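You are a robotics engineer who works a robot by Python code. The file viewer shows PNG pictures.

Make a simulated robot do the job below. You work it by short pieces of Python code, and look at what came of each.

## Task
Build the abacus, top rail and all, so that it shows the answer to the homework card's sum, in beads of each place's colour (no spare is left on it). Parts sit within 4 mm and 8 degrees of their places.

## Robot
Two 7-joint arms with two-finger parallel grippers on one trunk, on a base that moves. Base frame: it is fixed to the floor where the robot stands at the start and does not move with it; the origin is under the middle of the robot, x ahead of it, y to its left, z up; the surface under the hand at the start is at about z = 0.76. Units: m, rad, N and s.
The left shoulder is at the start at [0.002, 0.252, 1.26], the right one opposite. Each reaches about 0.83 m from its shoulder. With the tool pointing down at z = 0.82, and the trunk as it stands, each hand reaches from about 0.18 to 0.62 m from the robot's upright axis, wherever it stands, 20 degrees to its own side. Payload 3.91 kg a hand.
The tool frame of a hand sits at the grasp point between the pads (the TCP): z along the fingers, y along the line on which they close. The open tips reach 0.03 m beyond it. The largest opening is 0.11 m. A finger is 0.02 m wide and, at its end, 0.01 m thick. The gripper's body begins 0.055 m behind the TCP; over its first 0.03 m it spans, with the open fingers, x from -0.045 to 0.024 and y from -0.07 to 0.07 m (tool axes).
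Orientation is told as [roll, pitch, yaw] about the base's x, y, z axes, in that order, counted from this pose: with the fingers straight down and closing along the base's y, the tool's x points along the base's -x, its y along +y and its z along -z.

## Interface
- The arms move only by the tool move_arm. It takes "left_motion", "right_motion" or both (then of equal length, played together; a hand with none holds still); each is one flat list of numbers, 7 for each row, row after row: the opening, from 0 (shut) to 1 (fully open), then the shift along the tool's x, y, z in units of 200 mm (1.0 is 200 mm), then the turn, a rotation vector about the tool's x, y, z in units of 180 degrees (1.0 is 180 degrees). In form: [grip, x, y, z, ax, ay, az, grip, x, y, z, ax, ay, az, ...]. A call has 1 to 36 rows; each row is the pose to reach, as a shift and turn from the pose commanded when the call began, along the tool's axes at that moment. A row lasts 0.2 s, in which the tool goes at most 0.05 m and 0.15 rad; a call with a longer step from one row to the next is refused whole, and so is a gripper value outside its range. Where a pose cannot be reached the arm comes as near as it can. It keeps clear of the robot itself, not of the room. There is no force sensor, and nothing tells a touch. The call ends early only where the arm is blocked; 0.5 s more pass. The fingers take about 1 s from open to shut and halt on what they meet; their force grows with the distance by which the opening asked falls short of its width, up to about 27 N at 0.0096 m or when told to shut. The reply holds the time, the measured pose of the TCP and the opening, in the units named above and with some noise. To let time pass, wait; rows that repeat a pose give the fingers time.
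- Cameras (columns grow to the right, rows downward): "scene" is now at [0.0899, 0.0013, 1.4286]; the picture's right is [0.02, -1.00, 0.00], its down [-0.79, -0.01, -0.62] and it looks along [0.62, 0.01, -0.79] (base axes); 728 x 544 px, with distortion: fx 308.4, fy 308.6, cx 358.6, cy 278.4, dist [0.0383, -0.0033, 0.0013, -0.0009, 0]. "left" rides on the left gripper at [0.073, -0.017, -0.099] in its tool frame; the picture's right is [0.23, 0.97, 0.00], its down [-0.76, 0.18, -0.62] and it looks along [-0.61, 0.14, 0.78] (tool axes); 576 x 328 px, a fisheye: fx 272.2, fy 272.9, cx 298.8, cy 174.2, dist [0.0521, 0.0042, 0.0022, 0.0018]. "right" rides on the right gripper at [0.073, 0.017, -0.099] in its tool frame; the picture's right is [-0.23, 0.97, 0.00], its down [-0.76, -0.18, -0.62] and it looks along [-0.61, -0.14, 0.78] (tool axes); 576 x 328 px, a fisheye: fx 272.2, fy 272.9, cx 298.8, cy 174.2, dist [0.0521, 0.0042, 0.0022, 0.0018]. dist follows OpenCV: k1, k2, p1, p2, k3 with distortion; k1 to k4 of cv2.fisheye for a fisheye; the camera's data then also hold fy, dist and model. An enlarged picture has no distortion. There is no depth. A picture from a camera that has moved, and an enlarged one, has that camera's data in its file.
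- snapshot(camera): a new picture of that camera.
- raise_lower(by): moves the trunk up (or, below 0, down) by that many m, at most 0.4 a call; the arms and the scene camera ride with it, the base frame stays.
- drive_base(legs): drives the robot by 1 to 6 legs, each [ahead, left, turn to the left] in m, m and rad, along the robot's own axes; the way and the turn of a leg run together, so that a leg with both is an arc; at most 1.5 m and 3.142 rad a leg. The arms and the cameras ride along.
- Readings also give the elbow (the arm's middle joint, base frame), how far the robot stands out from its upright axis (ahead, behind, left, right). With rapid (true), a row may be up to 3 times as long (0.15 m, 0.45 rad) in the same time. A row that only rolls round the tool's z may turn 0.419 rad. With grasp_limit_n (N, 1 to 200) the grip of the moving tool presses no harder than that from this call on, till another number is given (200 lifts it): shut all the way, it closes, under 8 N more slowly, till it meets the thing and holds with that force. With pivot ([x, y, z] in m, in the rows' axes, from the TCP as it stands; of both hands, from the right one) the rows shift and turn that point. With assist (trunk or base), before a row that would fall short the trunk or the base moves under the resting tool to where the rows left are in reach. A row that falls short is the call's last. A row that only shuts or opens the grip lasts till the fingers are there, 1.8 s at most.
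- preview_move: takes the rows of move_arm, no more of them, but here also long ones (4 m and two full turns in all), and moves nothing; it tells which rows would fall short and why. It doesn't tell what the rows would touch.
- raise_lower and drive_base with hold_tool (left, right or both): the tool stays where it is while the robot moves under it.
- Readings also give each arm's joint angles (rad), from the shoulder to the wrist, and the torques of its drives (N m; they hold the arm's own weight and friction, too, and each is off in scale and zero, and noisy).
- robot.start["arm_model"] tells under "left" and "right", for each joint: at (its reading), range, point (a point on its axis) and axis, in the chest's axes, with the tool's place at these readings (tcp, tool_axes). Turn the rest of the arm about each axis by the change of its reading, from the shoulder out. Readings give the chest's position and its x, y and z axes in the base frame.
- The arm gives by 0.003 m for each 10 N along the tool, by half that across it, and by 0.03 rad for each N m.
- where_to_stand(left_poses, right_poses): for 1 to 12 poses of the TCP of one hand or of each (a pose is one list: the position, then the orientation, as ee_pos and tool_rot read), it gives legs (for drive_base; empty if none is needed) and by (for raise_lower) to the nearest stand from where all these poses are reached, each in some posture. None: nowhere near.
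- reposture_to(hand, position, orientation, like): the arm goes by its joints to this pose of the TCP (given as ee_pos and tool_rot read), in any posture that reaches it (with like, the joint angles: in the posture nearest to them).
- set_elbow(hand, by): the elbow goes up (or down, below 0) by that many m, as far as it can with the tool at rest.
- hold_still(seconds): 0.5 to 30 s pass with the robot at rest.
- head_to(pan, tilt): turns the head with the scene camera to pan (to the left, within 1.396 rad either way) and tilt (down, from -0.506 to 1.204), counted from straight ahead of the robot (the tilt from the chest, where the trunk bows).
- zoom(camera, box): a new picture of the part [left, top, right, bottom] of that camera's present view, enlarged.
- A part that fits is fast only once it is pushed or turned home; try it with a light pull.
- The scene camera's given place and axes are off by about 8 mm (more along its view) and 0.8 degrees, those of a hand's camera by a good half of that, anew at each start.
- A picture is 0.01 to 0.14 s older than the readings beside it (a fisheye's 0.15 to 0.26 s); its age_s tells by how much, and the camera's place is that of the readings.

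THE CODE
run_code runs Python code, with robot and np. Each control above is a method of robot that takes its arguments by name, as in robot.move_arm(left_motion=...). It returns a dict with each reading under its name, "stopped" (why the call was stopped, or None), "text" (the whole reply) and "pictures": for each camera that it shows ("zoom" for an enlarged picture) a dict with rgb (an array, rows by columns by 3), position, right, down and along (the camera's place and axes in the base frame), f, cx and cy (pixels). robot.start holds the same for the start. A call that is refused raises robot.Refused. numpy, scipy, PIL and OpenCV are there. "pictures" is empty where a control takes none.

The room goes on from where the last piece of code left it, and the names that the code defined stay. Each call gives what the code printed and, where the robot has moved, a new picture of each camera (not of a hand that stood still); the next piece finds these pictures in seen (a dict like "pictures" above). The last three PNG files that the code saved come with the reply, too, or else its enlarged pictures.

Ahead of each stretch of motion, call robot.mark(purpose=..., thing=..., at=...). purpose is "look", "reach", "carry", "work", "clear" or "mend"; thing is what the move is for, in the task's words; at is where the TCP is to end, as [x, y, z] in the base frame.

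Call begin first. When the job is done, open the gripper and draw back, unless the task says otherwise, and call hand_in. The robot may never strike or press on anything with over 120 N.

Request:
begin()

```text
The code runs in /workdir/runs/start0.
t: 0.0
left_ee_pos: [0.4925, 0.2139, 1.0556]
left_tool_rot: [-0.001, 0.0, 0.001]
left_grip_width: 0.1099
left_joint angles: [1.431, 0.648, -1.232, 1.583, 1.365, -1.751, 0.883]
left_joint torques: [17.49, 3.12, 7.52, 1.7, 0.05, -0.19, -0.08]
left_elbow: [0.279, 0.4299, 1.1975]
right_ee_pos: [0.5385, -0.2606, 0.9905]
right_tool_rot: [0.001, 0.001, 0.001]
right_grip_width: 0.1099
right_joint angles: [0.986, -0.298, 0.466, 1.321, -0.602, -2.009, -0.389]
right_joint torques: [20.54, -1.37, -3.03, 5.24, 0.01, 0.02, 0.18]
right_elbow: [0.2637, -0.1656, 1.0717]
trunk travel left (down, up): [-0.514, 0.0]
robot x, y, heading: [0.0019, 0.0016, 0.002]
stands out: [0.588, 0.28, 0.507, 0.33]
chest position: [-0.0176, 0.0018, 1.2625]
chest axes: [[0.9929, 0.0, -0.1193], [0.0, 1.0, 0.0], [0.1193, 0.0, 0.9929]]
head pan, tilt: [0.016, 0.904]
at 0 s; pictures: scene, right, left
```

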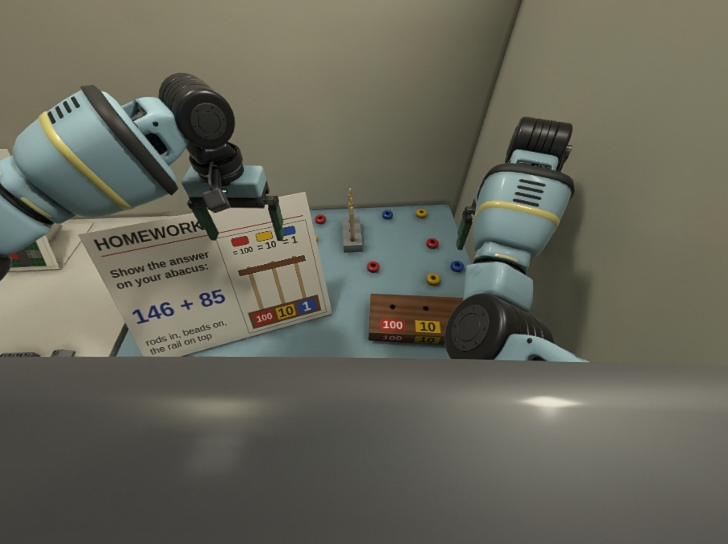

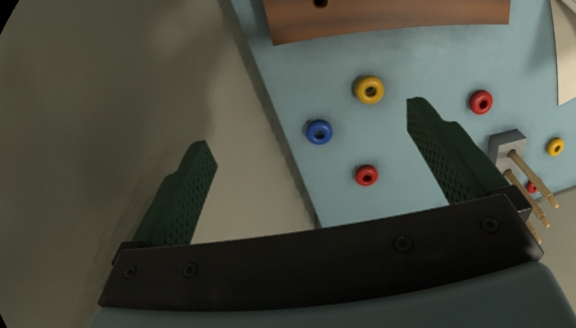

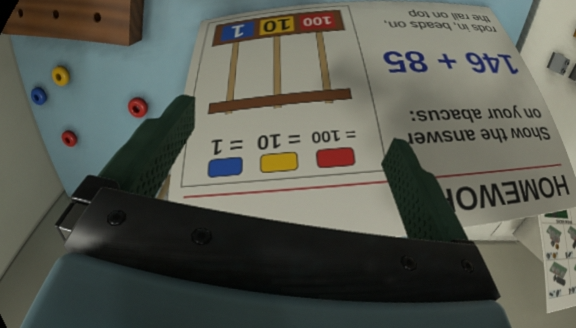

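```python
import numpy as np, cv2
from PIL import Image
print(robot.start.keys())
for k,v in robot.start['pictures'].items():
    print(k,{a:b for a,b in v.items() if a!='rgb'})
z1=robot.zoom(camera='scene',box=[290,170,490,320])
z2=robot.zoom(camera='scene',box=[340,250,500,370])
z3=robot.zoom(camera='scene',box=[70,180,340,380])
print({a:b for a,b in z1['pictures']['zoom'].items() if a!='rgb'})
print(robot.start['arm_model'])
```

```text
dict_keys(['stopped', 'text', 't', 'left_ee_pos', 'left_tool_rot', 'left_grip_width', 'left_joint angles', 'left_joint torques', 'left_elbow', 'right_ee_pos', 'right_tool_rot', 'right_grip_width', 'right_joint angles', 'right_joint torques', 'right_elbow', 'trunk travel left (down, up)', 'robot x, y, heading', 'stands out', 'chest position', 'chest axes', 'head pan, tilt', 'pictures', 'arm_model'])
scene {'position': array([8.9900e-02, 1.3000e-03, 1.4286e+00]), 'right': array([ 0.0158, -0.9999,  0.    ]), 'down': array([-0.7854, -0.0124, -0.6188]), 'along': array([ 0.6187,  0.0098, -0.7855]), 'f': 308.4, 'cx': 358.6, 'cy': 278.4, 'fy': 308.6, 'dist': array([ 0.0383, -0.0033,  0.0013, -0.0009,  0.    ]), 'model': 'radial', 'age_s': 0.031}
right {'position': array([ 0.4654, -0.2425,  1.0885]), 'right': array([ 0.2267,  0.9739, -0.0013]), 'down': array([ 0.7615, -0.1765,  0.6236]), 'along': array([ 0.6072, -0.1424, -0.7817]), 'f': 272.2, 'cx': 298.8, 'cy': 174.2, 'fy': 272.9, 'dist': array([0.0521, 0.0042, 0.0022, 0.0018]), 'model': 'fisheye', 'age_s': 0.178}
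left {'position': array([0.42  , 0.1982, 1.1551]), 'right': array([-2.279e-01,  9.736e-01,  3.000e-04]), 'down': array([0.7608, 0.1779, 0.6241]), 'along': array([ 0.6076,  0.1424, -0.7813]), 'f': 272.2, 'cx': 298.8, 'cy': 174.2, 'fy': 272.9, 'dist': array([0.0521, 0.0042, 0.0022, 0.0018]), 'model': 'fisheye', 'age_s': 0.201}
{'position': array([8.9900e-02, 1.3000e-03, 1.4286e+00]), 'right': array([ 0.0158, -0.9999,  0.    ]), 'down': array([-0.7854, -0.0124, -0.6188]), 'along': array([ 0.6187,  0.0098, -0.7855]), 'f': 1119.9, 'cx': 250.9, 'cy': 392.1, 'age_s': 0.031}
{'left': {'at': [1.43187, 0.64734, -1.23238, 1.58354, 1.36467, -1.74987, 0.88314], 'range': [[-1.15192, 2.96706], [-0.40143, 2.56563], [-2.56563, 2.56563], [0.03491, 2.51327], [-2.86234, 2.86234], [-2.00713, 2.00713], [-3.00197, 3.00197]], 'point': [[0.02, 0.182, 0.0], [0.02, 0.252, 0.0], [0.0989, 0.3122, -0.011], [0.3012, 0.4301, -0.0293], [0.384, 0.3732, -0.0078], [0.5092, 0.2145, 0.0447], [0.5158, 0.2144, -0.0099]], 'axis': [[0.0, -1.0, 0.0], [0.1385, 0.0, 0.9904], [-0.79, -0.6031, 0.1105], [0.0677, -0.2648, -0.9619], [-0.5993, 0.76, -0.2514], [-0.767, -0.6351, -0.0918], [-0.1191, 0.0002, 0.9929]], 'slides': [False, False, False, False, False, False, False], 'tcp': [0.5318, 0.2144, -0.1439], 'tool_axes': [[-0.9929, -0.0005, -0.1191], [-0.0005, 1.0, -0.0003], [0.1191, -0.0002, -0.9929]]}, 'right': {'at': [0.98541, -0.29915, 0.4653, 1.32121, -0.60179, -2.00922, -0.38851], 'range': [[-1.15192, 2.96706], [-0.40143, 2.56563], [-2.56563, 2.56563], [0.03491, 2.51327], [-2.86234, 2.86234], [-2.00713, 2.00713], [-3.00197, 3.00197]], 'point': [[0.02, -0.182, 0.0], [0.02, -0.252, 0.0], [0.0995, -0.2226, -0.0527], [0.3032, -0.1668, -0.1555], [0.3988, -0.1887, -0.1247], [0.5621, -0.2603, -0.0159], [0.5686, -0.2603, -0.0705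]], 'axis': [[0.0, -1.0, 0.0], [-0.5525, 0.0, -0.8335], [0.7965, 0.2947, -0.5279], [-0.0284, -0.854, -0.5195], [0.782, -0.3427, 0.5207], [-0.3758, -0.9256, -0.0447], [0.1183, -0.0001, -0.993]], 'slides': [False, False, False, False, False, False, False], 'tcp': [0.5846, -0.2603, -0.2046], 'tool_axes': [[-0.993, -0.0003, -0.1183], [-0.0003, 1.0, -0.0001], [0.1183, -0.0001, -0.993]]}}
at 0 s; pictures: 002_zoom.png, 003_zoom.png, 004_zoom.png
```

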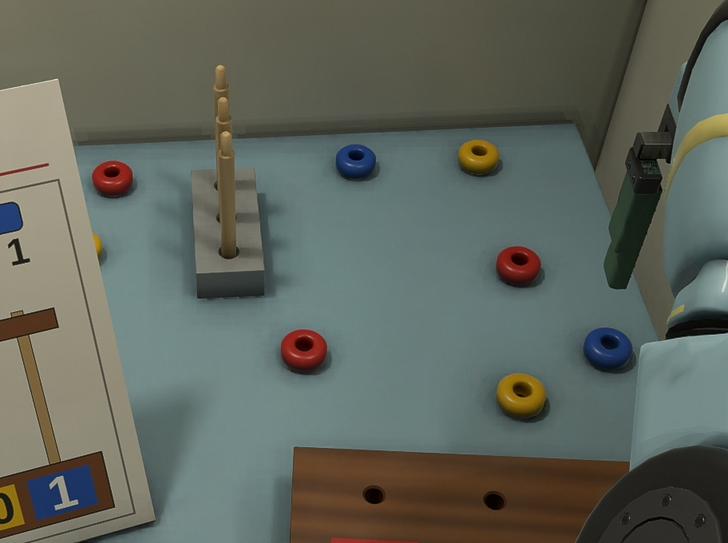

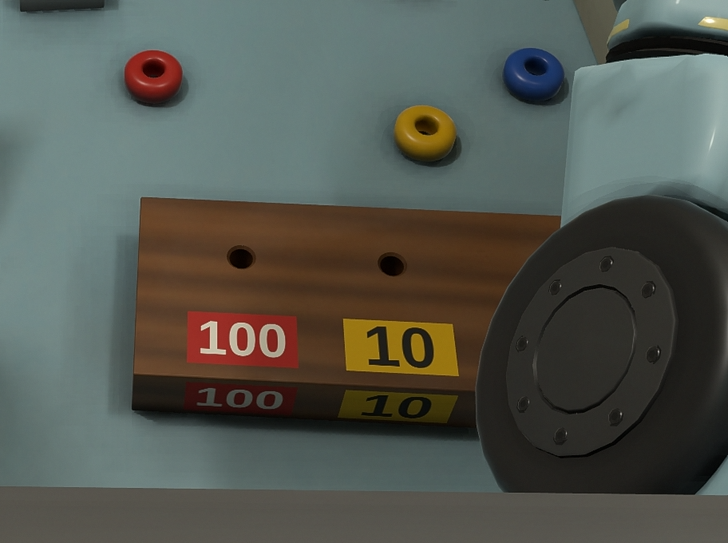

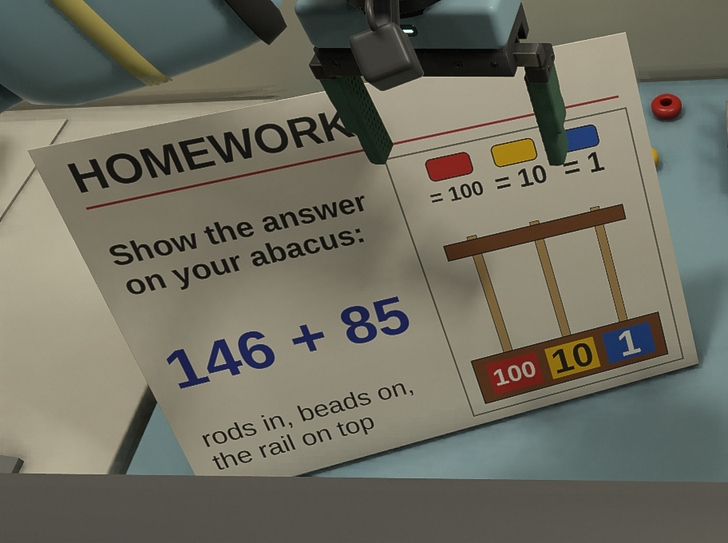

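```python
z1=robot.zoom(camera='right',box=[220,0,576,240])
z2=robot.zoom(camera='left',box=[0,0,300,240])
z3=robot.zoom(camera='right',box=[460,90,576,260])
```

```text
at 0 s; pictures: 005_zoom.png, 006_zoom.png, 007_zoom.png
```

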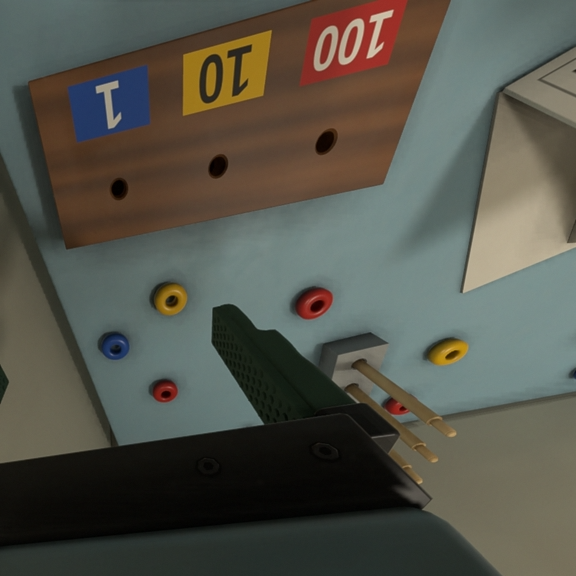

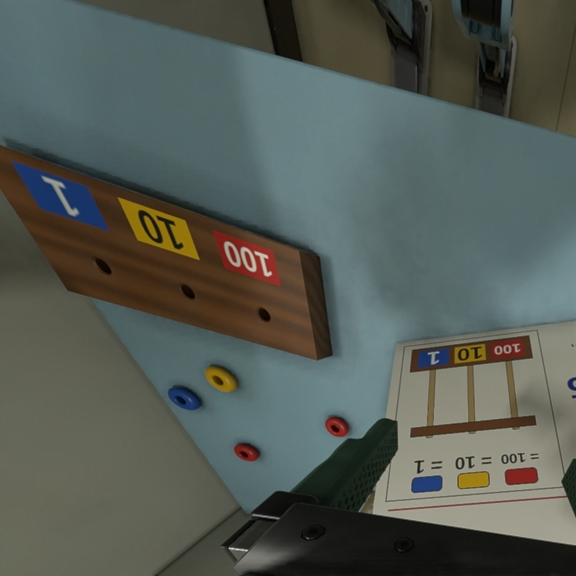

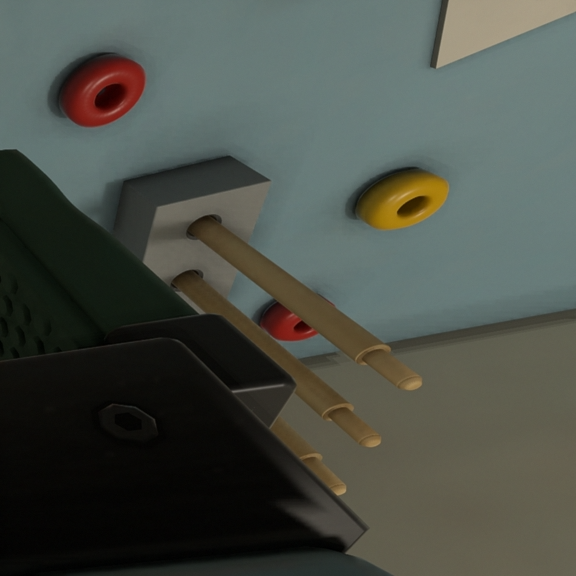

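```python
z1=robot.zoom(camera='right',box=[480,40,576,200])
z2=robot.zoom(camera='left',box=[400,0,576,328])
z3=robot.zoom(camera='left',box=[60,130,260,300])
```

```text
at 0 s; pictures: 008_zoom.png, 009_zoom.png, 010_zoom.png
```

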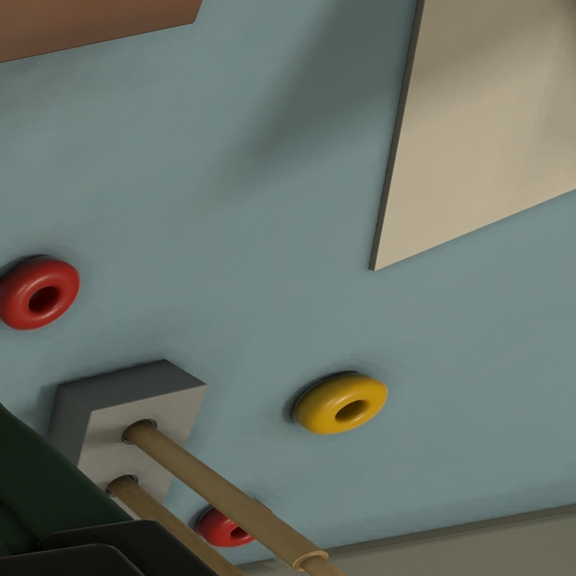

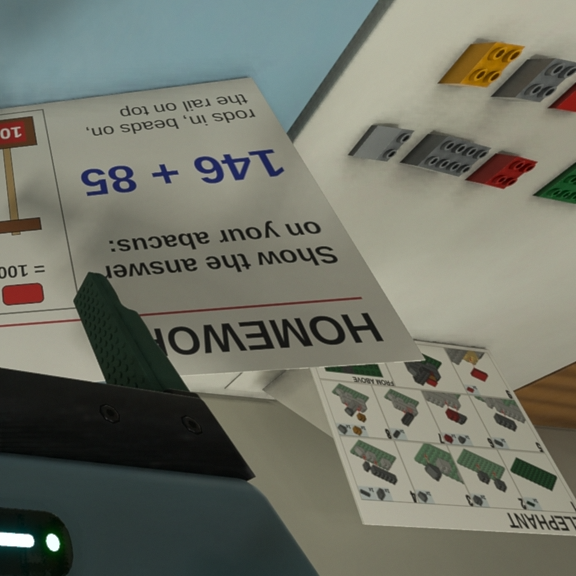

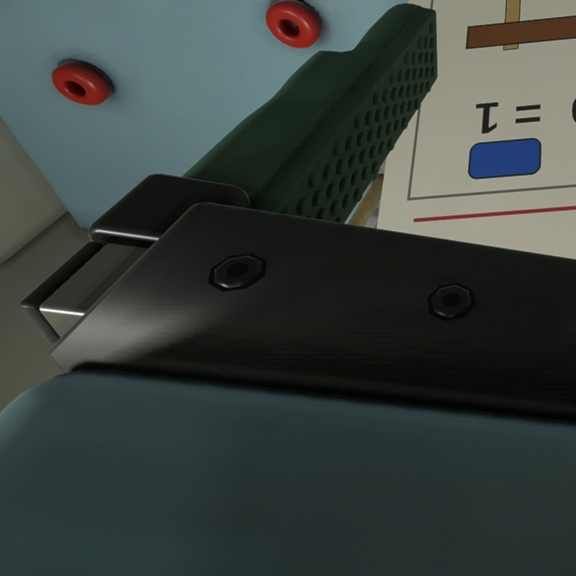

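```python
for box in ([540,0,576,328],[400,0,576,328],[560,60,700,220]):
    try:
        z=robot.zoom(camera='right',box=box)
        print({a:b for a,b in z['pictures']['zoom'].items() if a!='rgb'})
    except Exception as e: print(e)
```

```text
{'position': array([ 0.4654, -0.2425,  1.0885]), 'right': array([ 0.2267,  0.9739, -0.0013]), 'down': array([ 0.7615, -0.1765,  0.6236]), 'along': array([ 0.6072, -0.1424, -0.7817]), 'f': 288.9, 'cx': -43.8, 'cy': 311.6, 'age_s': 0.178}
{'position': array([ 0.4654, -0.2425,  1.0885]), 'right': array([ 0.2267,  0.9739, -0.0013]), 'down': array([ 0.7615, -0.1765,  0.6236]), 'along': array([ 0.6072, -0.1424, -0.7817]), 'f': 288.9, 'cx': -16.8, 'cy': 311.6, 'age_s': 0.178}
700 is not a number from 0 to 576
at 0 s; pictures: 011_zoom.png, 012_zoom.png
```

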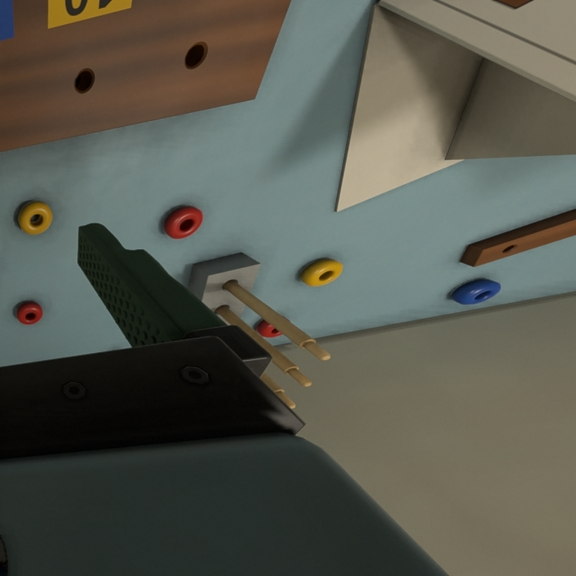

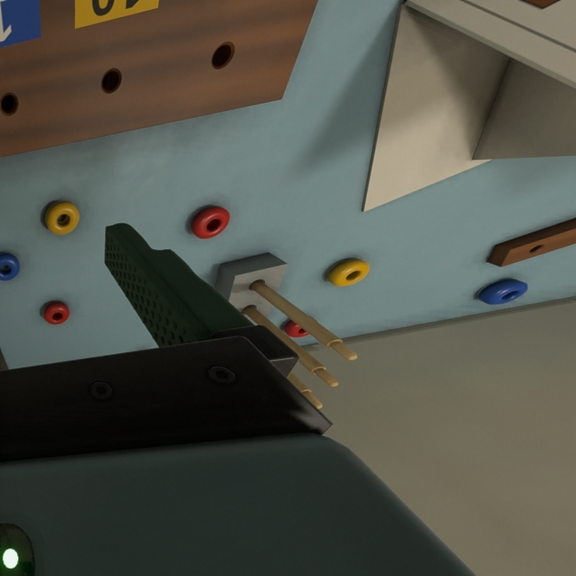

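```python
from scipy.spatial.transform import Rotation as Rot
def ray(p,u,v):
    fy=p.get('fy',p['f'])
    K=np.array([[p['f'],0,p['cx']],[0,fy,p['cy']],[0,0,1.]])
    pt=np.array([[[u,v]]],float)
    m=p.get('model')
    if m=='fisheye': x,y=cv2.fisheye.undistortPoints(pt,K,np.array(p['dist']))[0,0]
    elif m=='radial': x,y=cv2.undistortPoints(pt,K,np.array(p['dist']))[0,0]
    else: x,y=(u-p['cx'])/p['f'],(v-p['cy'])/fy
    d=x*np.array(p['right'])+y*np.array(p['down'])+np.array(p['along'])
    return np.array(p['position']),d/np.linalg.norm(d)
def onz(p,u,v,z):
    o,d=ray(p,u,v); return o+d*(z-o[2])/d[2]
def proj(p,X):
    X=np.array(X,float)-p['position']
    c=np.array([X@p['right'],X@p['down'],X@p['along']])
    fy=p.get('fy',p['f'])
    K=np.array([[p['f'],0,p['cx']],[0,fy,p['cy']],[0,0,1.]])
    m=p.get('model')
    if m=='fisheye': return cv2.fisheye.projectPoints(c.reshape(1,1,3),np.zeros(3),np.zeros(3),K,np.array(p['dist']))[0].ravel()
    if m=='radial': return cv2.projectPoints(c.reshape(1,1,3),np.zeros(3),np.zeros(3),K,np.array(p['dist']))[0].ravel()
    return np.array([p['f']*c[0]/c[2]+p['cx'],fy*c[1]/c[2]+p['cy']])
def tri(obs):
    A=np.zeros((3,3));b=np.zeros(3);rs=[]
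    for p,u,v in obs:
        o,d=ray(p,u,v);M=np.eye(3)-np.outer(d,d);A+=M;b+=M@o;rs.append((o,M))
    X=np.linalg.solve(A,b)
    return X,[round(float(np.linalg.norm(M@(X-o))),4) for o,M in rs]
np.set_printoptions(precision=4,suppress=True)
def Z(cam,box): return robot.zoom(camera=cam,box=list(box))['pictures']['zoom']
S1=Z('scene',[290,170,490,320]); S2=Z('scene',[340,250,500,370]); S3=Z('scene',[70,180,340,380])
R1=Z('right',[220,0,576,240]); L1=Z('left',[0,0,300,240]); R2=Z('right',[460,90,576,260]); R3=Z('right',[540,0,576,328])
print('hole100',tri([(S2,240.5,257),(R1,326,141),(L1,264.5,314.5)]))
print('hole10',tri([(S2,391.5,264),(R1,218,166),(L1,188,292)]))
print('hole1',tri([(R1,119,188.5),(L1,103,266)]))
print('corner far-left',tri([(S2,141,197),(R1,383,184),(L1,317,359)]))
print('corner far-right',tri([(R1,66,249),(L1,67,290)]))
print('corner near-left',tri([(S2,134,374),(L1,302,249)]))
print('red1',tri([(S1,304,346),(R1,315,304),(L1,336,427)]))
print('yel1',tri([(S1,521.5,391),(R1,170,299),(L1,220,380)]))
print('blue1',tri([(S1,609,344),(R1,114,347),(L1,183,399)]))
print('red2',tri([(S1,518.5,261),(R1,164,392),(L1,246,453)]))
print('rod1 tip',tri([(S1,225.5,134),(R2,414,383)]))
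print('rod2 tip',tri([(S1,222.5,100),(R2,375,441)]))
print('rod3 tip',tri([(S1,220,67),(R2,341,489)]))
print('rod1 hole',tri([(S1,228.5,252),(R2,204,226)]))
print('holder',tri([(S1,264,270),(R2,270,181)]),tri([(S1,196,273),(R2,270,181)]))
```

```text
hole100 (array([ 0.491 , -0.0698,  0.8068]), [0.0045, 0.0009, 0.0039])
hole10 (array([ 0.4879, -0.1486,  0.8067]), [0.0045, 0.0012, 0.0038])
hole1 (array([ 0.4832, -0.2259,  0.8035]), [0.0006, 0.0006])
corner far-left (array([ 0.5287, -0.0181,  0.8073]), [0.0042, 0.0007, 0.0044])
corner far-right (array([ 0.5169, -0.2817,  0.8042]), [0.0007, 0.0007])
corner near-left (array([ 0.4219, -0.0131,  0.8037]), [0.0055, 0.0055])
red1 (array([ 0.6412, -0.0272,  0.7797]), [0.005, 0.0009, 0.0043])
yel1 (array([ 0.6001, -0.1867,  0.7789]), [0.0054, 0.0021, 0.0036])
blue1 (array([ 0.6472, -0.2597,  0.7778]), [0.0057, 0.0022, 0.0037])
red2 (array([ 0.7365, -0.2033,  0.7765]), [0.0054, 0.0019, 0.0036])
rod1 tip (array([0.7233, 0.0295, 0.9168]), [0.0018, 0.0018])
rod2 tip (array([0.762 , 0.033 , 0.9169]), [0.0017, 0.0017])
rod3 tip (array([0.8008, 0.0362, 0.917 ]), [0.0022, 0.0022])
rod1 hole (array([0.7218, 0.0289, 0.8027]), [0.0011, 0.0011])
holder (array([0.6572, 0.0009, 0.8513]), [0.0006, 0.0006]) (array([0.6997, 0.0535, 0.8015]), [0.001, 0.001])
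at 0 s; pictures: 017_zoom.png, 018_zoom.png, 019_zoom.png
```

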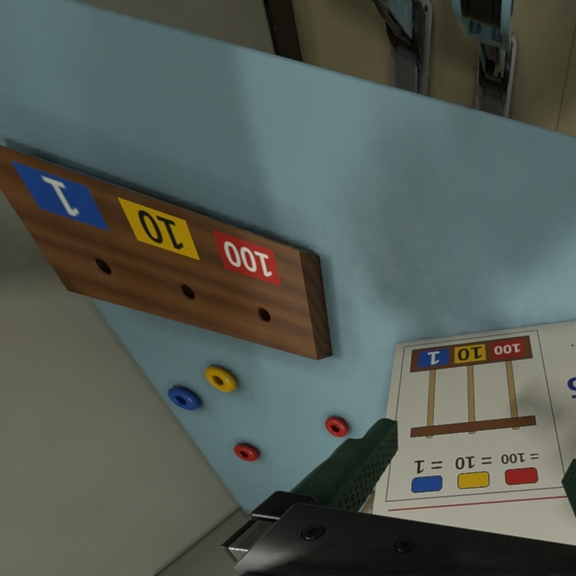

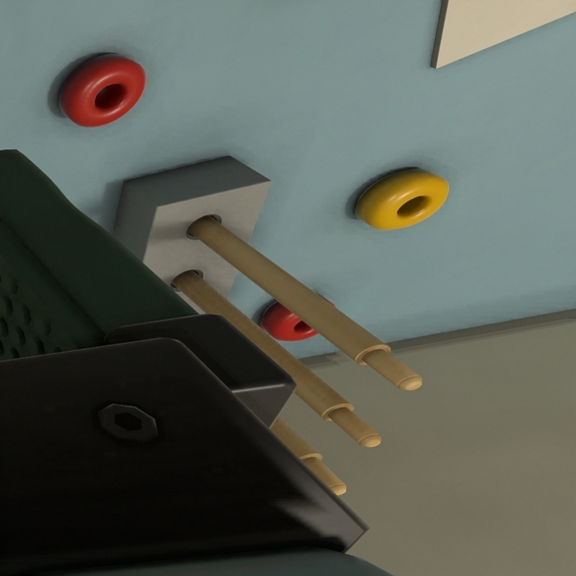

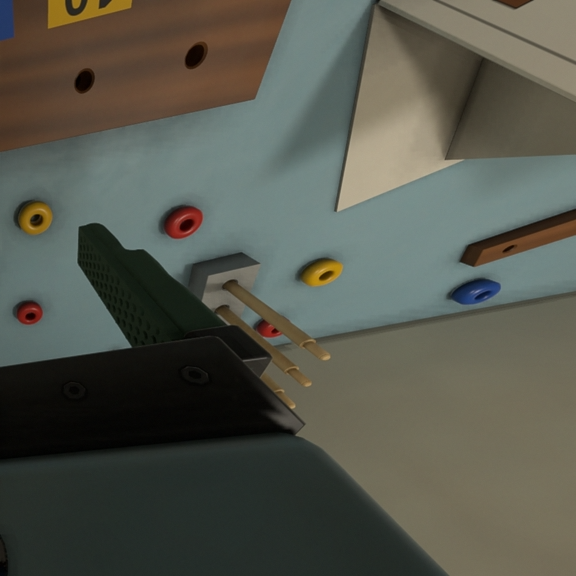

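```python
S0=robot.start['pictures']['scene']
for n,(u,v) in dict(red1=(304,346),yel1=(521.5,391),blue1=(609,344),red2=(518.5,261),yel2=(479,153),blue2=(356,157),red3=(112.5,174)).items():
    print(n,onz(S1,u,v,0.778))
print('yel3',onz(R3,323,273,0.778),'red3',onz(R3,271,330,0.778),'blue3',onz(R3,479,294,.778))
print('rail',onz(R3,463,263,0.762),onz(R3,476,266,0.775),onz(R3,468,243,0.775),onz(R3,510,248,0.775),onz(R3,575,211,0.775),onz(R3,575,235,0.775))
print('card foot',onz(R3,338,211,0.762),onz(R3,378,2,0.762),onz(R3,445,159,0.762))
print('table far corners',onz(S1,578,123,0.762),onz(S1,78,145,0.762),onz(S1,665,335,0.762))
print('card bottom right',onz(S3,698,364,0.762),onz(S3,300,476,0.762))
L2=Z('left',[400,0,576,328]); L3=Z('left',[60,130,260,300])
print('card TL',tri([(S3,29,151),(L2,424,362)]))
print('card BR',tri([(S3,698,364),(L1,396,342)]))
print('card bottom left', onz(L2,246,77,0.762))
print('card TR', onz(S3,626,33,0.97),onz(S3,626,33,0.99))
print('table near edge',onz(L1,80,0,0.762),onz(L1,575,134,0.762))
S4=Z('scene',[380,0,728,360])
```

```text
red1 [ 0.6478 -0.0305  0.778 ]
yel1 [ 0.6065 -0.1908  0.778 ]
blue1 [ 0.6535 -0.2639  0.778 ]
red2 [ 0.7417 -0.2064  0.778 ]
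yel2 [ 0.8761 -0.1891  0.778 ]
blue2 [ 0.869  -0.0795  0.778 ]
red3 [0.8429 0.1341 0.778 ]
yel3 [0.7496 0.1579 0.778 ] red3 [0.8424 0.1366 0.778 ] blue3 [0.8322 0.3735 0.778 ]
rail [0.7875 0.3436 0.762 ] [0.7833 0.3393 0.775 ] [0.7439 0.304  0.775 ] [0.7628 0.3574 0.775 ] [0.7244 0.3851 0.775 ] [0.7594 0.4145 0.775 ]
card foot [0.6748 0.1511 0.762 ] [0.4929 0.0878 0.762 ] [0.638  0.2263 0.762 ]
table far corners [ 0.9399 -0.291   0.762 ] [0.9009 0.1727 0.762 ] [ 0.6775 -0.3164  0.762 ]
card bottom right [0.5001 0.0748 0.762 ] [0.3846 0.4031 0.762 ]
card TL (array([0.4937, 0.5073, 1.0309]), [0.0012, 0.0012])
card BR (array([0.4896, 0.0757, 0.7743]), [0.0035, 0.0035])
card bottom left [0.3536 0.4679 0.762 ]
card TR [0.7145 0.1397 0.97  ] [0.6872 0.1336 0.99  ]
table near edge [ 0.306 -0.17   0.762] [0.2715 0.2493 0.762 ]
at 0 s; pictures: 020_zoom.png, 021_zoom.png, 022_zoom.png
```

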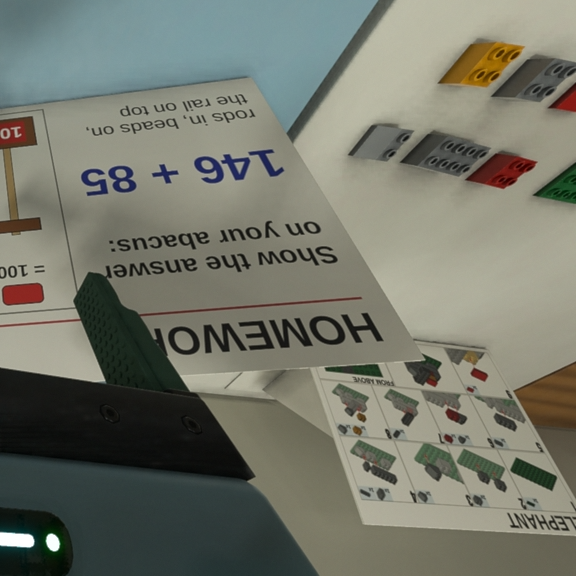

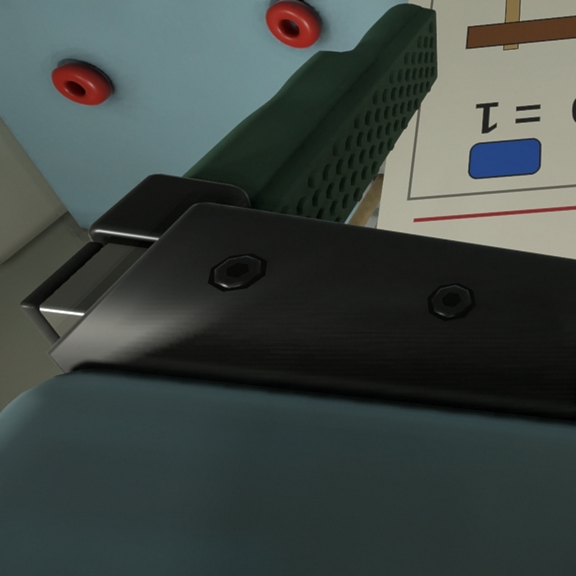

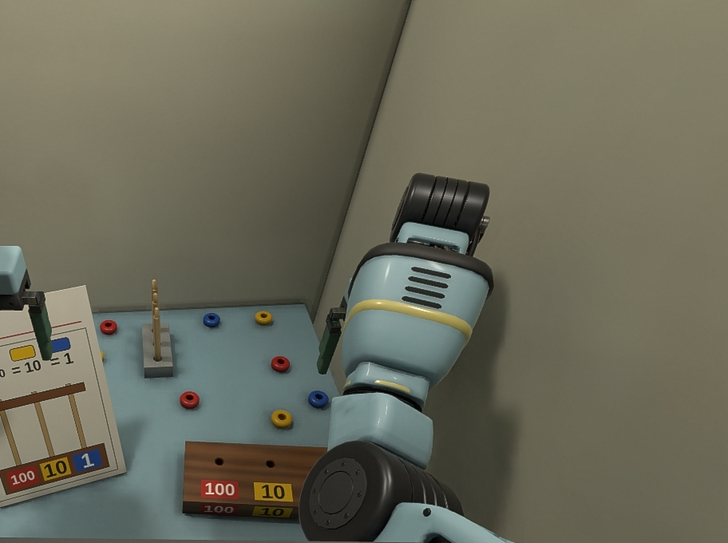

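```python
def w(**k):
    r=robot.where_to_stand(**k); print(r['text']); return r
w(right_poses=[[0.723,0.03,0.89,0,0,0],[0.80,0.036,0.89,0,0,0],[0.49,-0.07,0.90,0,0,0],[0.483,-0.226,0.9,0,0,0]])
w(right_poses=[[0.876,-0.189,0.79,0,0,0],[0.49,-0.07,0.95,0,0,0]])
w(right_poses=[[0.876,-0.189,0.79,0,-0.5,0],[0.49,-0.15,0.95,0,-0.5,0]])
w(left_poses=[[0.72,0.42,0.79,0,0,0]])
w(left_poses=[[0.75,0.158,0.79,0,0,0]])
r=robot.preview_move(right_motion=[1,-(0.723-0.5385)/0.2,(0.03+0.26)/0.2,0.1/0.2,0,0,0]); print(r)
L4=Z('left',[100,0,400,100])
S5=Z('scene',[0,150,200,380])
```

```text
legs: [[0.225, 0.15, 0.0], [0.0, 0.0, 0.262]]
by: 0.0
legs: [[0.15, 0.075, 0.0], [0.0, 0.0, 0.262]]
by: -0.3
legs: [[0.0, 0.0, 0.524]]
by: -0.4
legs: [[0.15, 0.075, 0.0]]
by: -0.2
legs: [[0.225, 0.0, 0.0]]
by: -0.1
{'stopped': None, 'text': 'right hand would fall short: row 1 (row 1: the arm is stretched; short by 0.198 m and 0.0 rad; no clear posture reaches the last pose from here; it does with the base 0.2 m ahead and 0.0 to the left and the trunk moved by -0.15; with assist the robot looks for a place from which the rows are in reach)', 'right hand would fall short': 'row 1 (row 1: the arm is stretched; short by 0.198 m and 0.0 rad; no clear posture reaches the last pose from here; it does with the base 0.2 m ahead and 0.0 to the left and the trunk moved by -0.15; with assist the robot looks for a place from which the rows are in reach)', 'pictures': {}}
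at 0 s; pictures: scene, 029_zoom.png, 030_zoom.png
```

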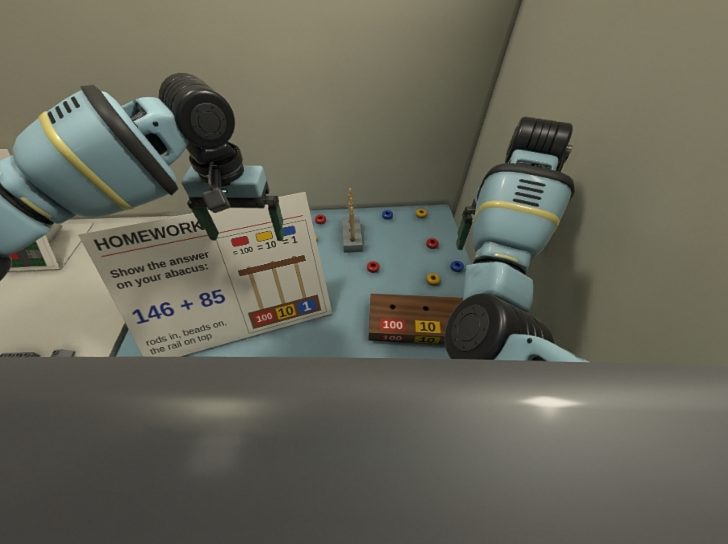

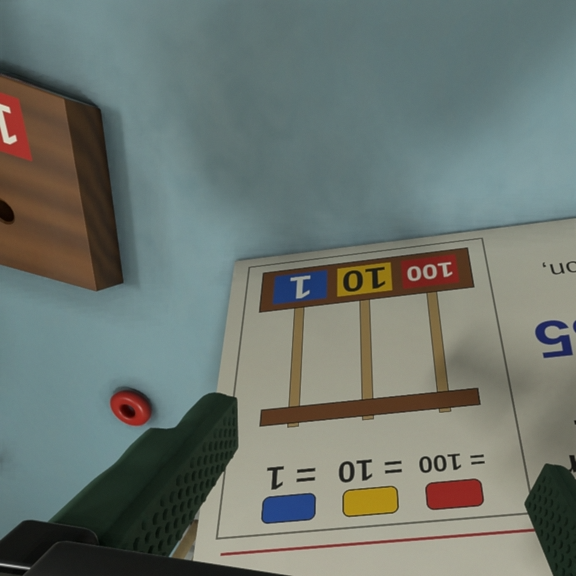

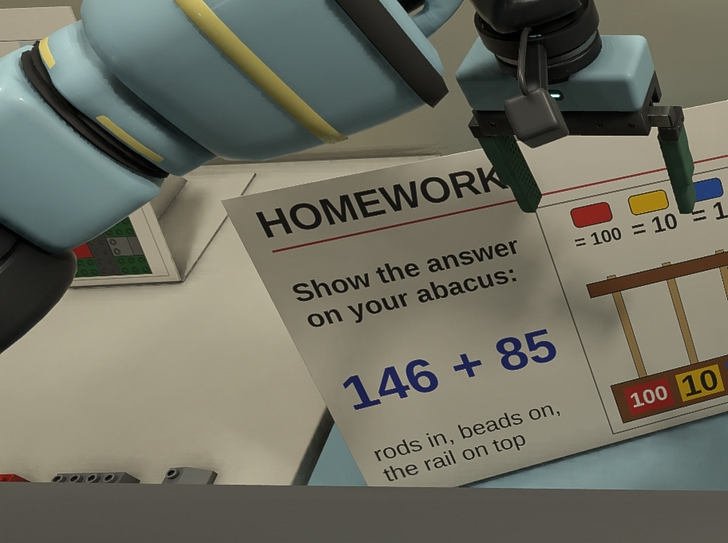

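```python
L5=Z('left',[60,0,516,10])
R5=Z('right',[60,0,516,10])
R6=Z('right',[0,0,10,328])
for p in (L5,R5,R6): print(p['f'],p['cx'],p['cy'])
```

```text
234.9 309.3 479.2
234.9 309.3 479.2
134.3 287.8 287.8
at 0 s; pictures: 032_zoom.png, 033_zoom.png, 034_zoom.png
```

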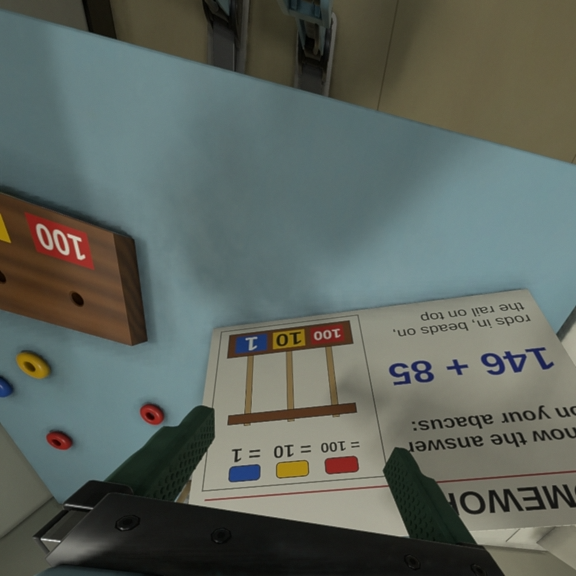

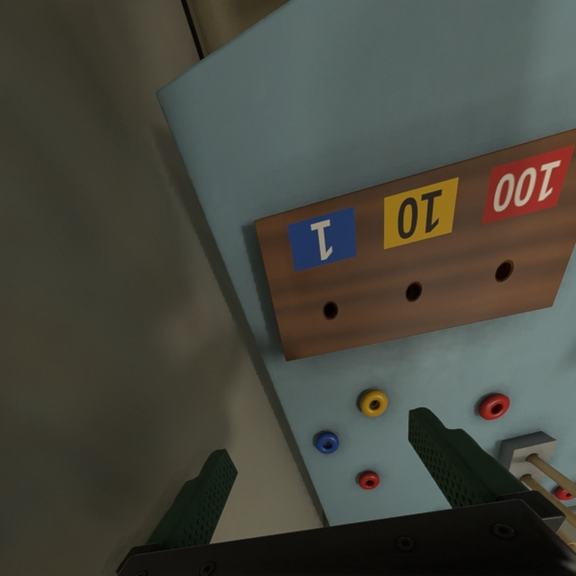

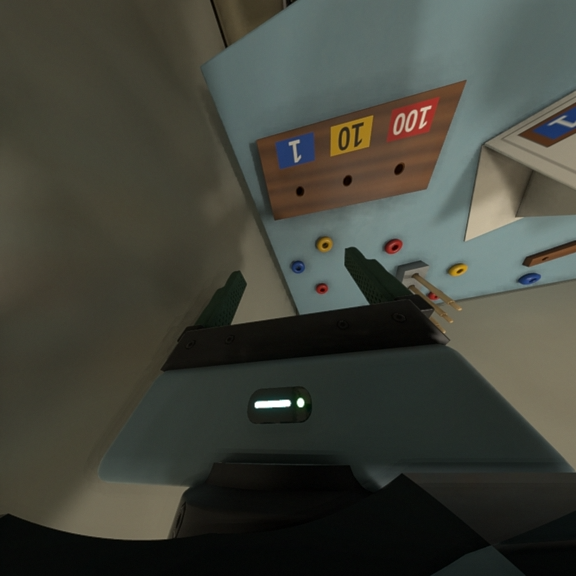

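```python
print('wall floor line',onz(R5,183,0,0.0),onz(R5,203,57,0.0),onz(R5,183,0,0.08),onz(R5,203,57,0.08))
print('table corner',onz(R5,157,93,.762),'right edge',onz(R5,328,524,.762),'near',onz(R5,288,0,.762),onz(L5,0,10,.762),onz(L5,575,163,.762))
print('feet',onz(L5,226,65,0.05),onz(L5,312,90,0.05),onz(L5,300,10,0.3))
# wall corner from the scene camera
o,d1=ray(S4,410,0); o,d2=ray(S4,314,305); print(o,d1/np.hypot(*d1[:2]),d2/np.hypot(*d2[:2]))
print(onz(S4,314,305,.762))
S6=Z('scene',[420,180,480,240])
```

```text
wall floor line [-0.1009 -0.4047  0.    ] [-0.0291 -0.3947  0.    ] [-0.0593 -0.3928  0.08  ] [ 0.0072 -0.3835  0.08  ]
table corner [ 0.3223 -0.3299  0.762 ] right edge [ 0.8449 -0.291   0.762 ] near [ 0.3117 -0.2219  0.762 ] [ 0.3014 -0.0915  0.762 ] [0.2565 0.4417 0.762 ]
feet [ 0.0365 -0.1051  0.05  ] [0.0209 0.1123 0.05  ] [0.0392 0.0922 0.3   ]
[0.0899 0.0013 1.4286] [ 0.9371 -0.3491 -0.1709] [ 0.939  -0.344  -0.7397]
[ 0.9361 -0.3087  0.762 ]
at 0 s; pictures: 035_zoom.png
```

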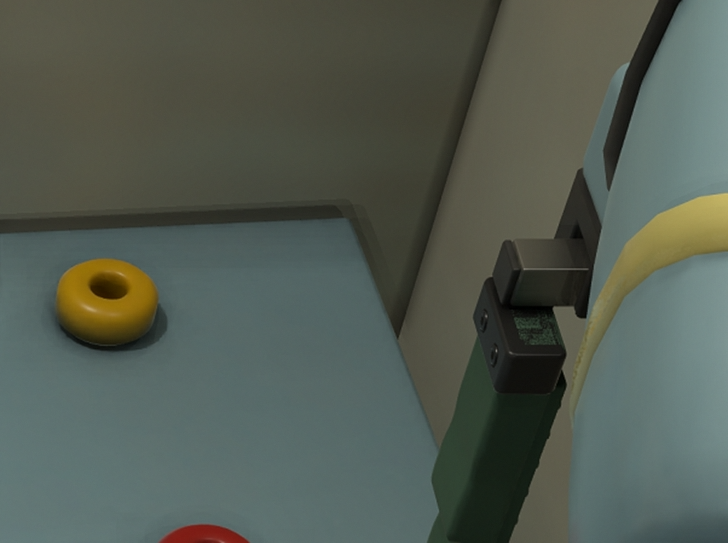

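```python
L6=Z('left',[0,0,576,2]); L7=Z('left',[30,0,400,2]); R7=Z('right',[150,0,576,2])
for p in (L6,L7,R7): print(p['f'],p['cx'],p['cy'])
print('blue table left edge',onz(L2,290,135,.762),onz(L2,388,0,.762),onz(S5,331,410,.762),onz(S5,305,484,.762))
```

```text
149.0 319.3 319.3
279.2 452.9 536.6
239.4 163.5 503.7
blue table left edge [0.3864 0.5592 0.762 ] [0.2761 0.5536 0.762 ] [0.4661 0.5668 0.762 ] [0.3849 0.5536 0.762 ]
at 0 s; pictures: 036_zoom.png, 037_zoom.png, 038_zoom.png
```

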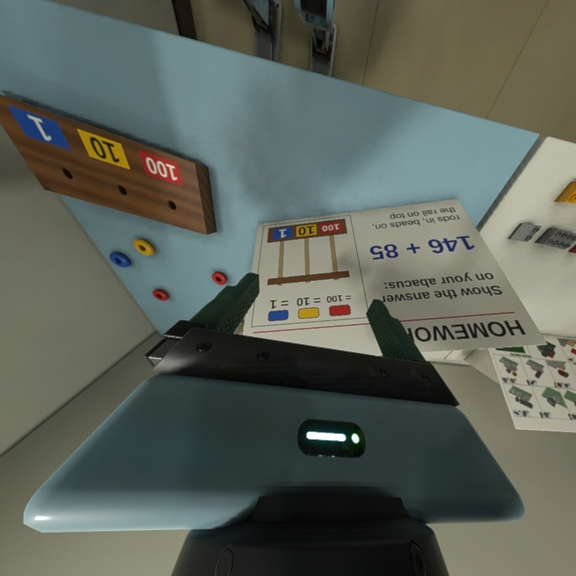

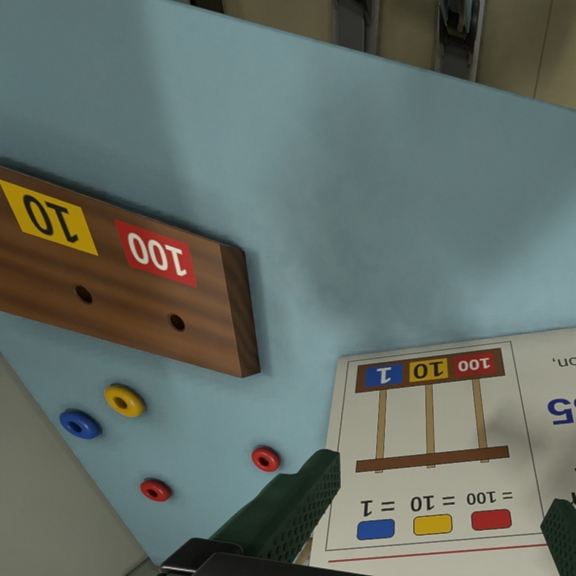

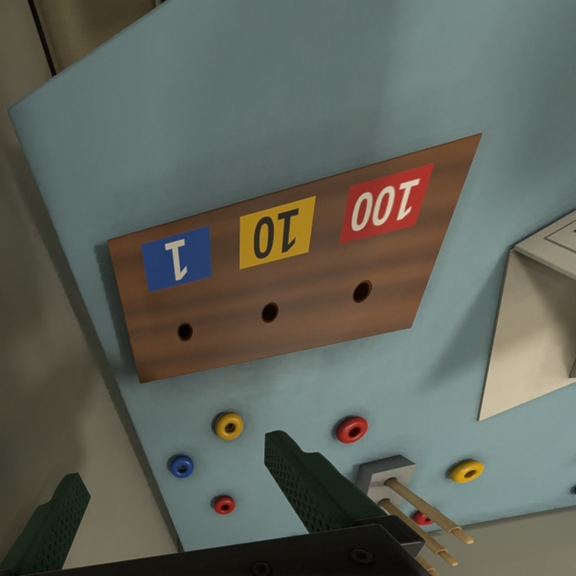

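```python
AM=robot.start['arm_model']
R0=np.diag([-1.,1,-1])
def Rof(rpy): return Rot.from_euler('xyz',rpy).as_matrix()@R0
def rpyof(R): return Rot.from_matrix(R@R0.T).as_euler('xyz')
def chest_of(r): return np.array(r['chest position']),np.array(r['chest axes']).T
def fk(h,q,chest):
    m=AM[h];R=np.eye(3);t=np.zeros(3);pts=[];axs=[]
    for i in range(7):
        p=np.array(m['point'][i]);a=np.array(m['axis'][i]);a=a/np.linalg.norm(a)
        pts.append(R@p+t);axs.append(R@a)
        Ri=Rot.from_rotvec(a*(q[i]-m['at'][i])).as_matrix()
        t=t+R@(p-Ri@p);R=R@Ri
    P=R@np.array(m['tcp'])+t;Rt=R@np.array(m['tool_axes']).T
    c,C=chest
    return C@P+c,C@Rt,np.array(pts)@C.T+c,np.array(axs)@C.T
st=robot.start
for h in ('left','right'):
    P,Rt,pts,axs=fk(h,st[h+'_joint angles'],chest_of(st)); print(P,rpyof(Rt),pts)
def row_to(p0,Ra,p1,Rb,g):
    return [g]+list(Ra.T@(np.array(p1)-p0)/0.2)+list(Rot.from_matrix(Ra.T@Rb).as_rotvec()/np.pi)
p0=np.array(st['right_ee_pos']);Ra=Rof(st['right_tool_rot'])
for z in (1.1,0.95,0.8):
  for x in (0.84,0.88,0.92,0.98):
    r=robot.preview_move(right_motion=row_to(p0,Ra,[x,-0.25,z],Rof([0,-1.55,0]),1))
    print(z,x,r['text'][40:260])
```

```text
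[0.4931 0.2168 1.0558] [0.0004 0.002  0.0016] [[0.0023 0.1838 1.2601]
 [0.0023 0.2538 1.2601]
 [0.0792 0.3141 1.2397]
 [0.2778 0.4321 1.1973]
 [0.3627 0.3753 1.2087]
 [0.4935 0.2168 1.2458]
 [0.4934 0.2167 1.1908]]
[ 0.5386 -0.2593  0.9898] [-0.0006  0.0007 -0.0005] [[ 0.0023 -0.1802  1.2601]
 [ 0.0023 -0.2502  1.2601]
 [ 0.075  -0.2209  1.1983]
 [ 0.2651 -0.1654  1.072 ]
 [ 0.3636 -0.1874  1.0912]
 [ 0.5387 -0.2592  1.1798]
 [ 0.5386 -0.2592  1.1248]]
1.1 0.84 1: the arm is stretched; short by 0.024 m and 0.122 rad; the last pose is in reach with the trunk moved by -0.1 m; with assist the robot looks for a place from which the rows are in reach)
1.1 0.88 1: the arm is stretched; short by 0.07 m and 0.297 rad; the last pose is in reach with the trunk moved by -0.1 m; with assist the robot looks for a place from which the rows are in reach)
1.1 0.92 1: the arm is stretched; short by 0.12 m and 0.471 rad; no clear posture reaches the last pose from here; it does with the base 0.1 m ahead and 0.0 to the left and the trunk moved by -0.15; with assist the robot looks fo
1.1 0.98 1: the arm is stretched; short by 0.203 m and 0.681 rad; no clear posture reaches the last pose from here; it does with the base 0.2 m ahead and 0.0 to the left and the trunk moved by -0.15; with assist the robot looks f
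0.95 0.84 1: the arm is stretched; short by 0.063 m and 0.314 rad; the last pose is in reach with the trunk moved by -0.15 m; with assist the robot looks for a place from which the rows are in reach)
0.95 0.88 1: the arm is stretched; short by 0.103 m and 0.454 rad; the last pose is in reach with the trunk moved by -0.15 m; with assist the robot looks for a place from which the rows are in reach)
0.95 0.92 1: the arm is stretched; short by 0.148 m and 0.593 rad; the last pose is in reach with the trunk moved by -0.3 m; with assist the robot looks for a place from which the rows are in reach)
0.95 0.98 1: the arm is stretched; short by 0.222 m and 0.768 rad; no clear posture reaches the last pose from here; it does with the base 0.1 m ahead and 0.0 to the left and the trunk moved by -0.3; with assist the robot looks fo
0.8 0.84 1: the arm is stretched; short by 0.124 m and 0.524 rad; the last pose is in reach with the trunk moved by -0.3 m; with assist the robot looks for a place from which the rows are in reach)
0.8 0.88 1: the arm is stretched; short by 0.163 m and 0.628 rad; the last pose is in reach with the trunk moved by -0.35 m; with assist the robot looks for a place from which the rows are in reach)
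0.8 0.92 1: the arm is stretched; short by 0.205 m and 0.733 rad; the last pose is in reach with the trunk moved by -0.45 m; with assist the robot looks for a place from which the rows are in reach)
0.8 0.98 1: the arm is stretched; short by 0.272 m and 0.873 rad; the last pose is in reach with the trunk moved by -0.5 m; with assist the robot looks for a place from which the rows are in reach)
at 0 s; pictures: scene
```

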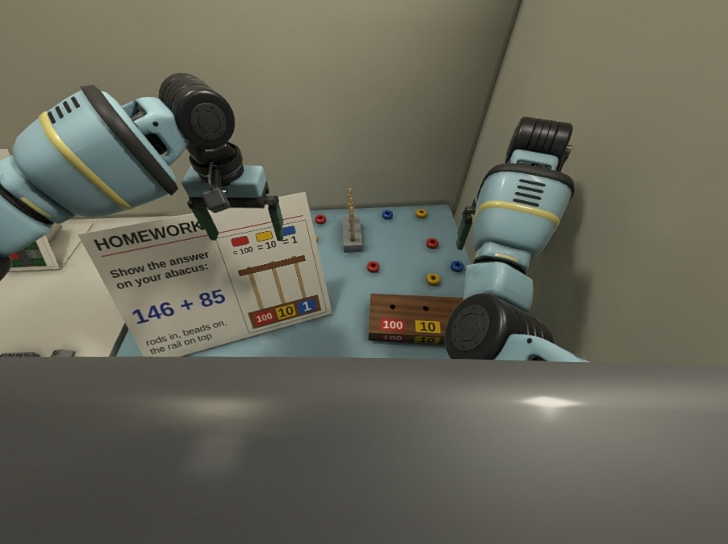

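```python
from scipy.optimize import least_squares
def Rz(a): return Rot.from_euler('z',a).as_matrix()
def Ry(a): return Rot.from_euler('y',a).as_matrix()
def chest_guess(bx,by,hd,d):
    sx=np.interp(d,[0,.1,.15,.3,.5],[0.002,.055,.075,.115,.16]); C=Ry(0.12+1.7*d)
    c=np.array([sx,0,1.26-d])-C@np.array([0.02,0,0])
    return Rz(hd)@c+np.array([bx,by,0]),Rz(hd)@C
# fast fk
def rodr(a,t):
    K=np.array([[0,-a[2],a[1]],[a[2],0,-a[0]],[-a[1],a[0],0]]);return np.eye(3)+np.sin(t)*K+(1-np.cos(t))*K@K
MM={h:dict(p=np.array(AM[h]['point']),a=np.array(AM[h]['axis'])/np.linalg.norm(AM[h]['axis'],axis=1)[:,None],at=np.array(AM[h]['at']),tcp=np.array(AM[h]['tcp']),ta=Rot.from_matrix(np.array(AM[h]['tool_axes']).T).as_matrix(),lo=np.array(AM[h]['range'])[:,0],hi=np.array(AM[h]['range'])[:,1]) for h in AM}
def fk(h,q,chest):
    m=MM[h];c,C=chest;R=C.copy();t=c.copy();pts=np.zeros((7,3));axs=np.zeros((7,3))
    for i in range(7):
        p=m['p'][i];a=m['a'][i];pts[i]=R@p+t;axs[i]=R@a
        Ri=rodr(a,q[i]-m['at'][i]);t=t+R@(p-Ri@p);R=R@Ri
    return R@m['tcp']+t,R@m['ta'],pts,axs
def rv(R): return cv2.Rodrigues(R)[0].ravel()
def swivel(h,pts):
    S,E,W=pts[1],pts[3],pts[5];n=(W-S)/np.linalg.norm(W-S)
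    dn=np.array([0,0,-1.]);dn=dn-n*(dn@n);dn/=np.linalg.norm(dn)
    out=np.cross(dn,n)*(1 if h=='right' else -1)
    e=E-S;return np.arctan2(e@out,e@dn)
def ik(h,P,Rt,chest,q0,sw=None,it=60):
    m=MM[h];q=np.array(q0,float)
    for k in range(it):
        p,R,pts,axs=fk(h,q,chest)
        e=np.r_[P-p,0.3*rv(Rt@R.T)]
        J=np.vstack([np.cross(axs,p-pts).T,0.3*axs.T])
        if sw is not None:
            s=swivel(h,pts);g=np.zeros(7)
            for i in range(4):
                pp=pts.copy();pp[i+1:]+=1e-4*np.cross(axs[i],pts[i+1:]-pts[i]);g[i]=(swivel(h,pp)-s)/1e-4
            e=np.r_[e,0.1*((sw-s+np.pi)%(2*np.pi)-np.pi)];J=np.vstack([J,0.1*g])
        if np.linalg.norm(e)<2e-4: break
        dq=J.T@np.linalg.solve(J@J.T+1e-4*np.eye(len(e)),e)
        dq*=min(1,0.4/np.abs(dq).max());q=np.clip(q+dq,m['lo'],m['hi'])
    return q,np.linalg.norm(e)
def spheres(h,q,chest,g=0.05):
    P,R,pts,axs=fk(h,q,chest);S,E,W=pts[1],pts[3],pts[5];L=[]
    for t in np.linspace(0,1,6): L.append((S+(E-S)*t,0.062,'upper'))
    for t,r in ((.2,.055),(.35,.055),(.5,.062),(.62,.07),(.72,.072),(.85,.055),(1,.05)): L.append((E+(W-E)*t,r,'fore'))
    L.append((P+R@[0,0,-.135],.045,'wrist'))
    for y in (-.045,0,.045):
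        for z in (-.075,-.10): L.append((P+R@[-.01,y,z],.037,'body'))
    L.append((P+R@[.08,.017*(1 if h=='right' else -1),-.105],.028,'cam'))
    return L
cardBR=np.array([0.49,0.076,0.765]);cardU=np.array([-0.136,0.392,0]);cardV=np.array([0.14,0.043,0.268])
HOLES=np.array([[0.489,-0.070],[0.486,-0.148],[0.483,-0.226]])
def clear(L,rods=True):
    out={}
    def up(k,d,n):
        if k not in out or d<out[k][0]: out[k]=(round(float(d),3),n)
    for c,r,n in L:
        up('rwall',(c[1]-(-0.36+0.08*(c[0]-0.32)))-r,n)
        up('bwall',(0.955-0.08*(c[1]+0.3))-c[0]-r,n)
        v=c-cardBR;a=np.clip(v@cardU/(cardU@cardU),0,1);b=np.clip(v@cardV/(cardV@cardV),0,1)
        up('card',np.linalg.norm(v-a*cardU-b*cardV)-r,n)
        up('table',c[2]-r-0.762,n)
        if rods:
            for hx,hy in HOLES: up('rods',np.linalg.norm(c-[hx,hy,min(c[2],0.935)])-r-0.006,n)
    return out
def tool(yaw=0,tilt=0,az=None):
    # yaw about vertical; fingers lean by tilt toward azimuth az
    az=yaw if az is None else az
    return rodr(np.array([np.sin(az),-np.cos(az),0]),tilt)@Rz(yaw)@R0
QR=np.array([0.9,1.0,-1.2,1.6,-1.3,-1.5,-0.8])
for qq in ([1.431,0.648,1.232,1.583,-1.365,-1.751,-0.883],[1.431,0.648,-1.232,1.583,1.365,-1.751,0.883]):
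    P,R,pts,_=fk('right',qq,chest_of(st));print(P,rpyof(R),pts[3],swivel('right',pts))
print(swivel('right',fk('right',st['right_joint angles'],chest_of(st))[2]),swivel('left',fk('left',st['left_joint angles'],chest_of(st))[2]))
```

```text
[ 0.0877 -0.7673  1.1635] [-0.2535 -0.1795 -1.2392] [ 0.2448 -0.4736  1.2061] -1.061269918221123
[ 0.4932 -0.2132  1.0558] [-0.0004  0.0019 -0.0015] [ 0.2778 -0.4285  1.1973] 1.299526142911612
-0.5444195339960778 1.2995034674861419
at 0 s; pictures: none, as the robot has not moved
```

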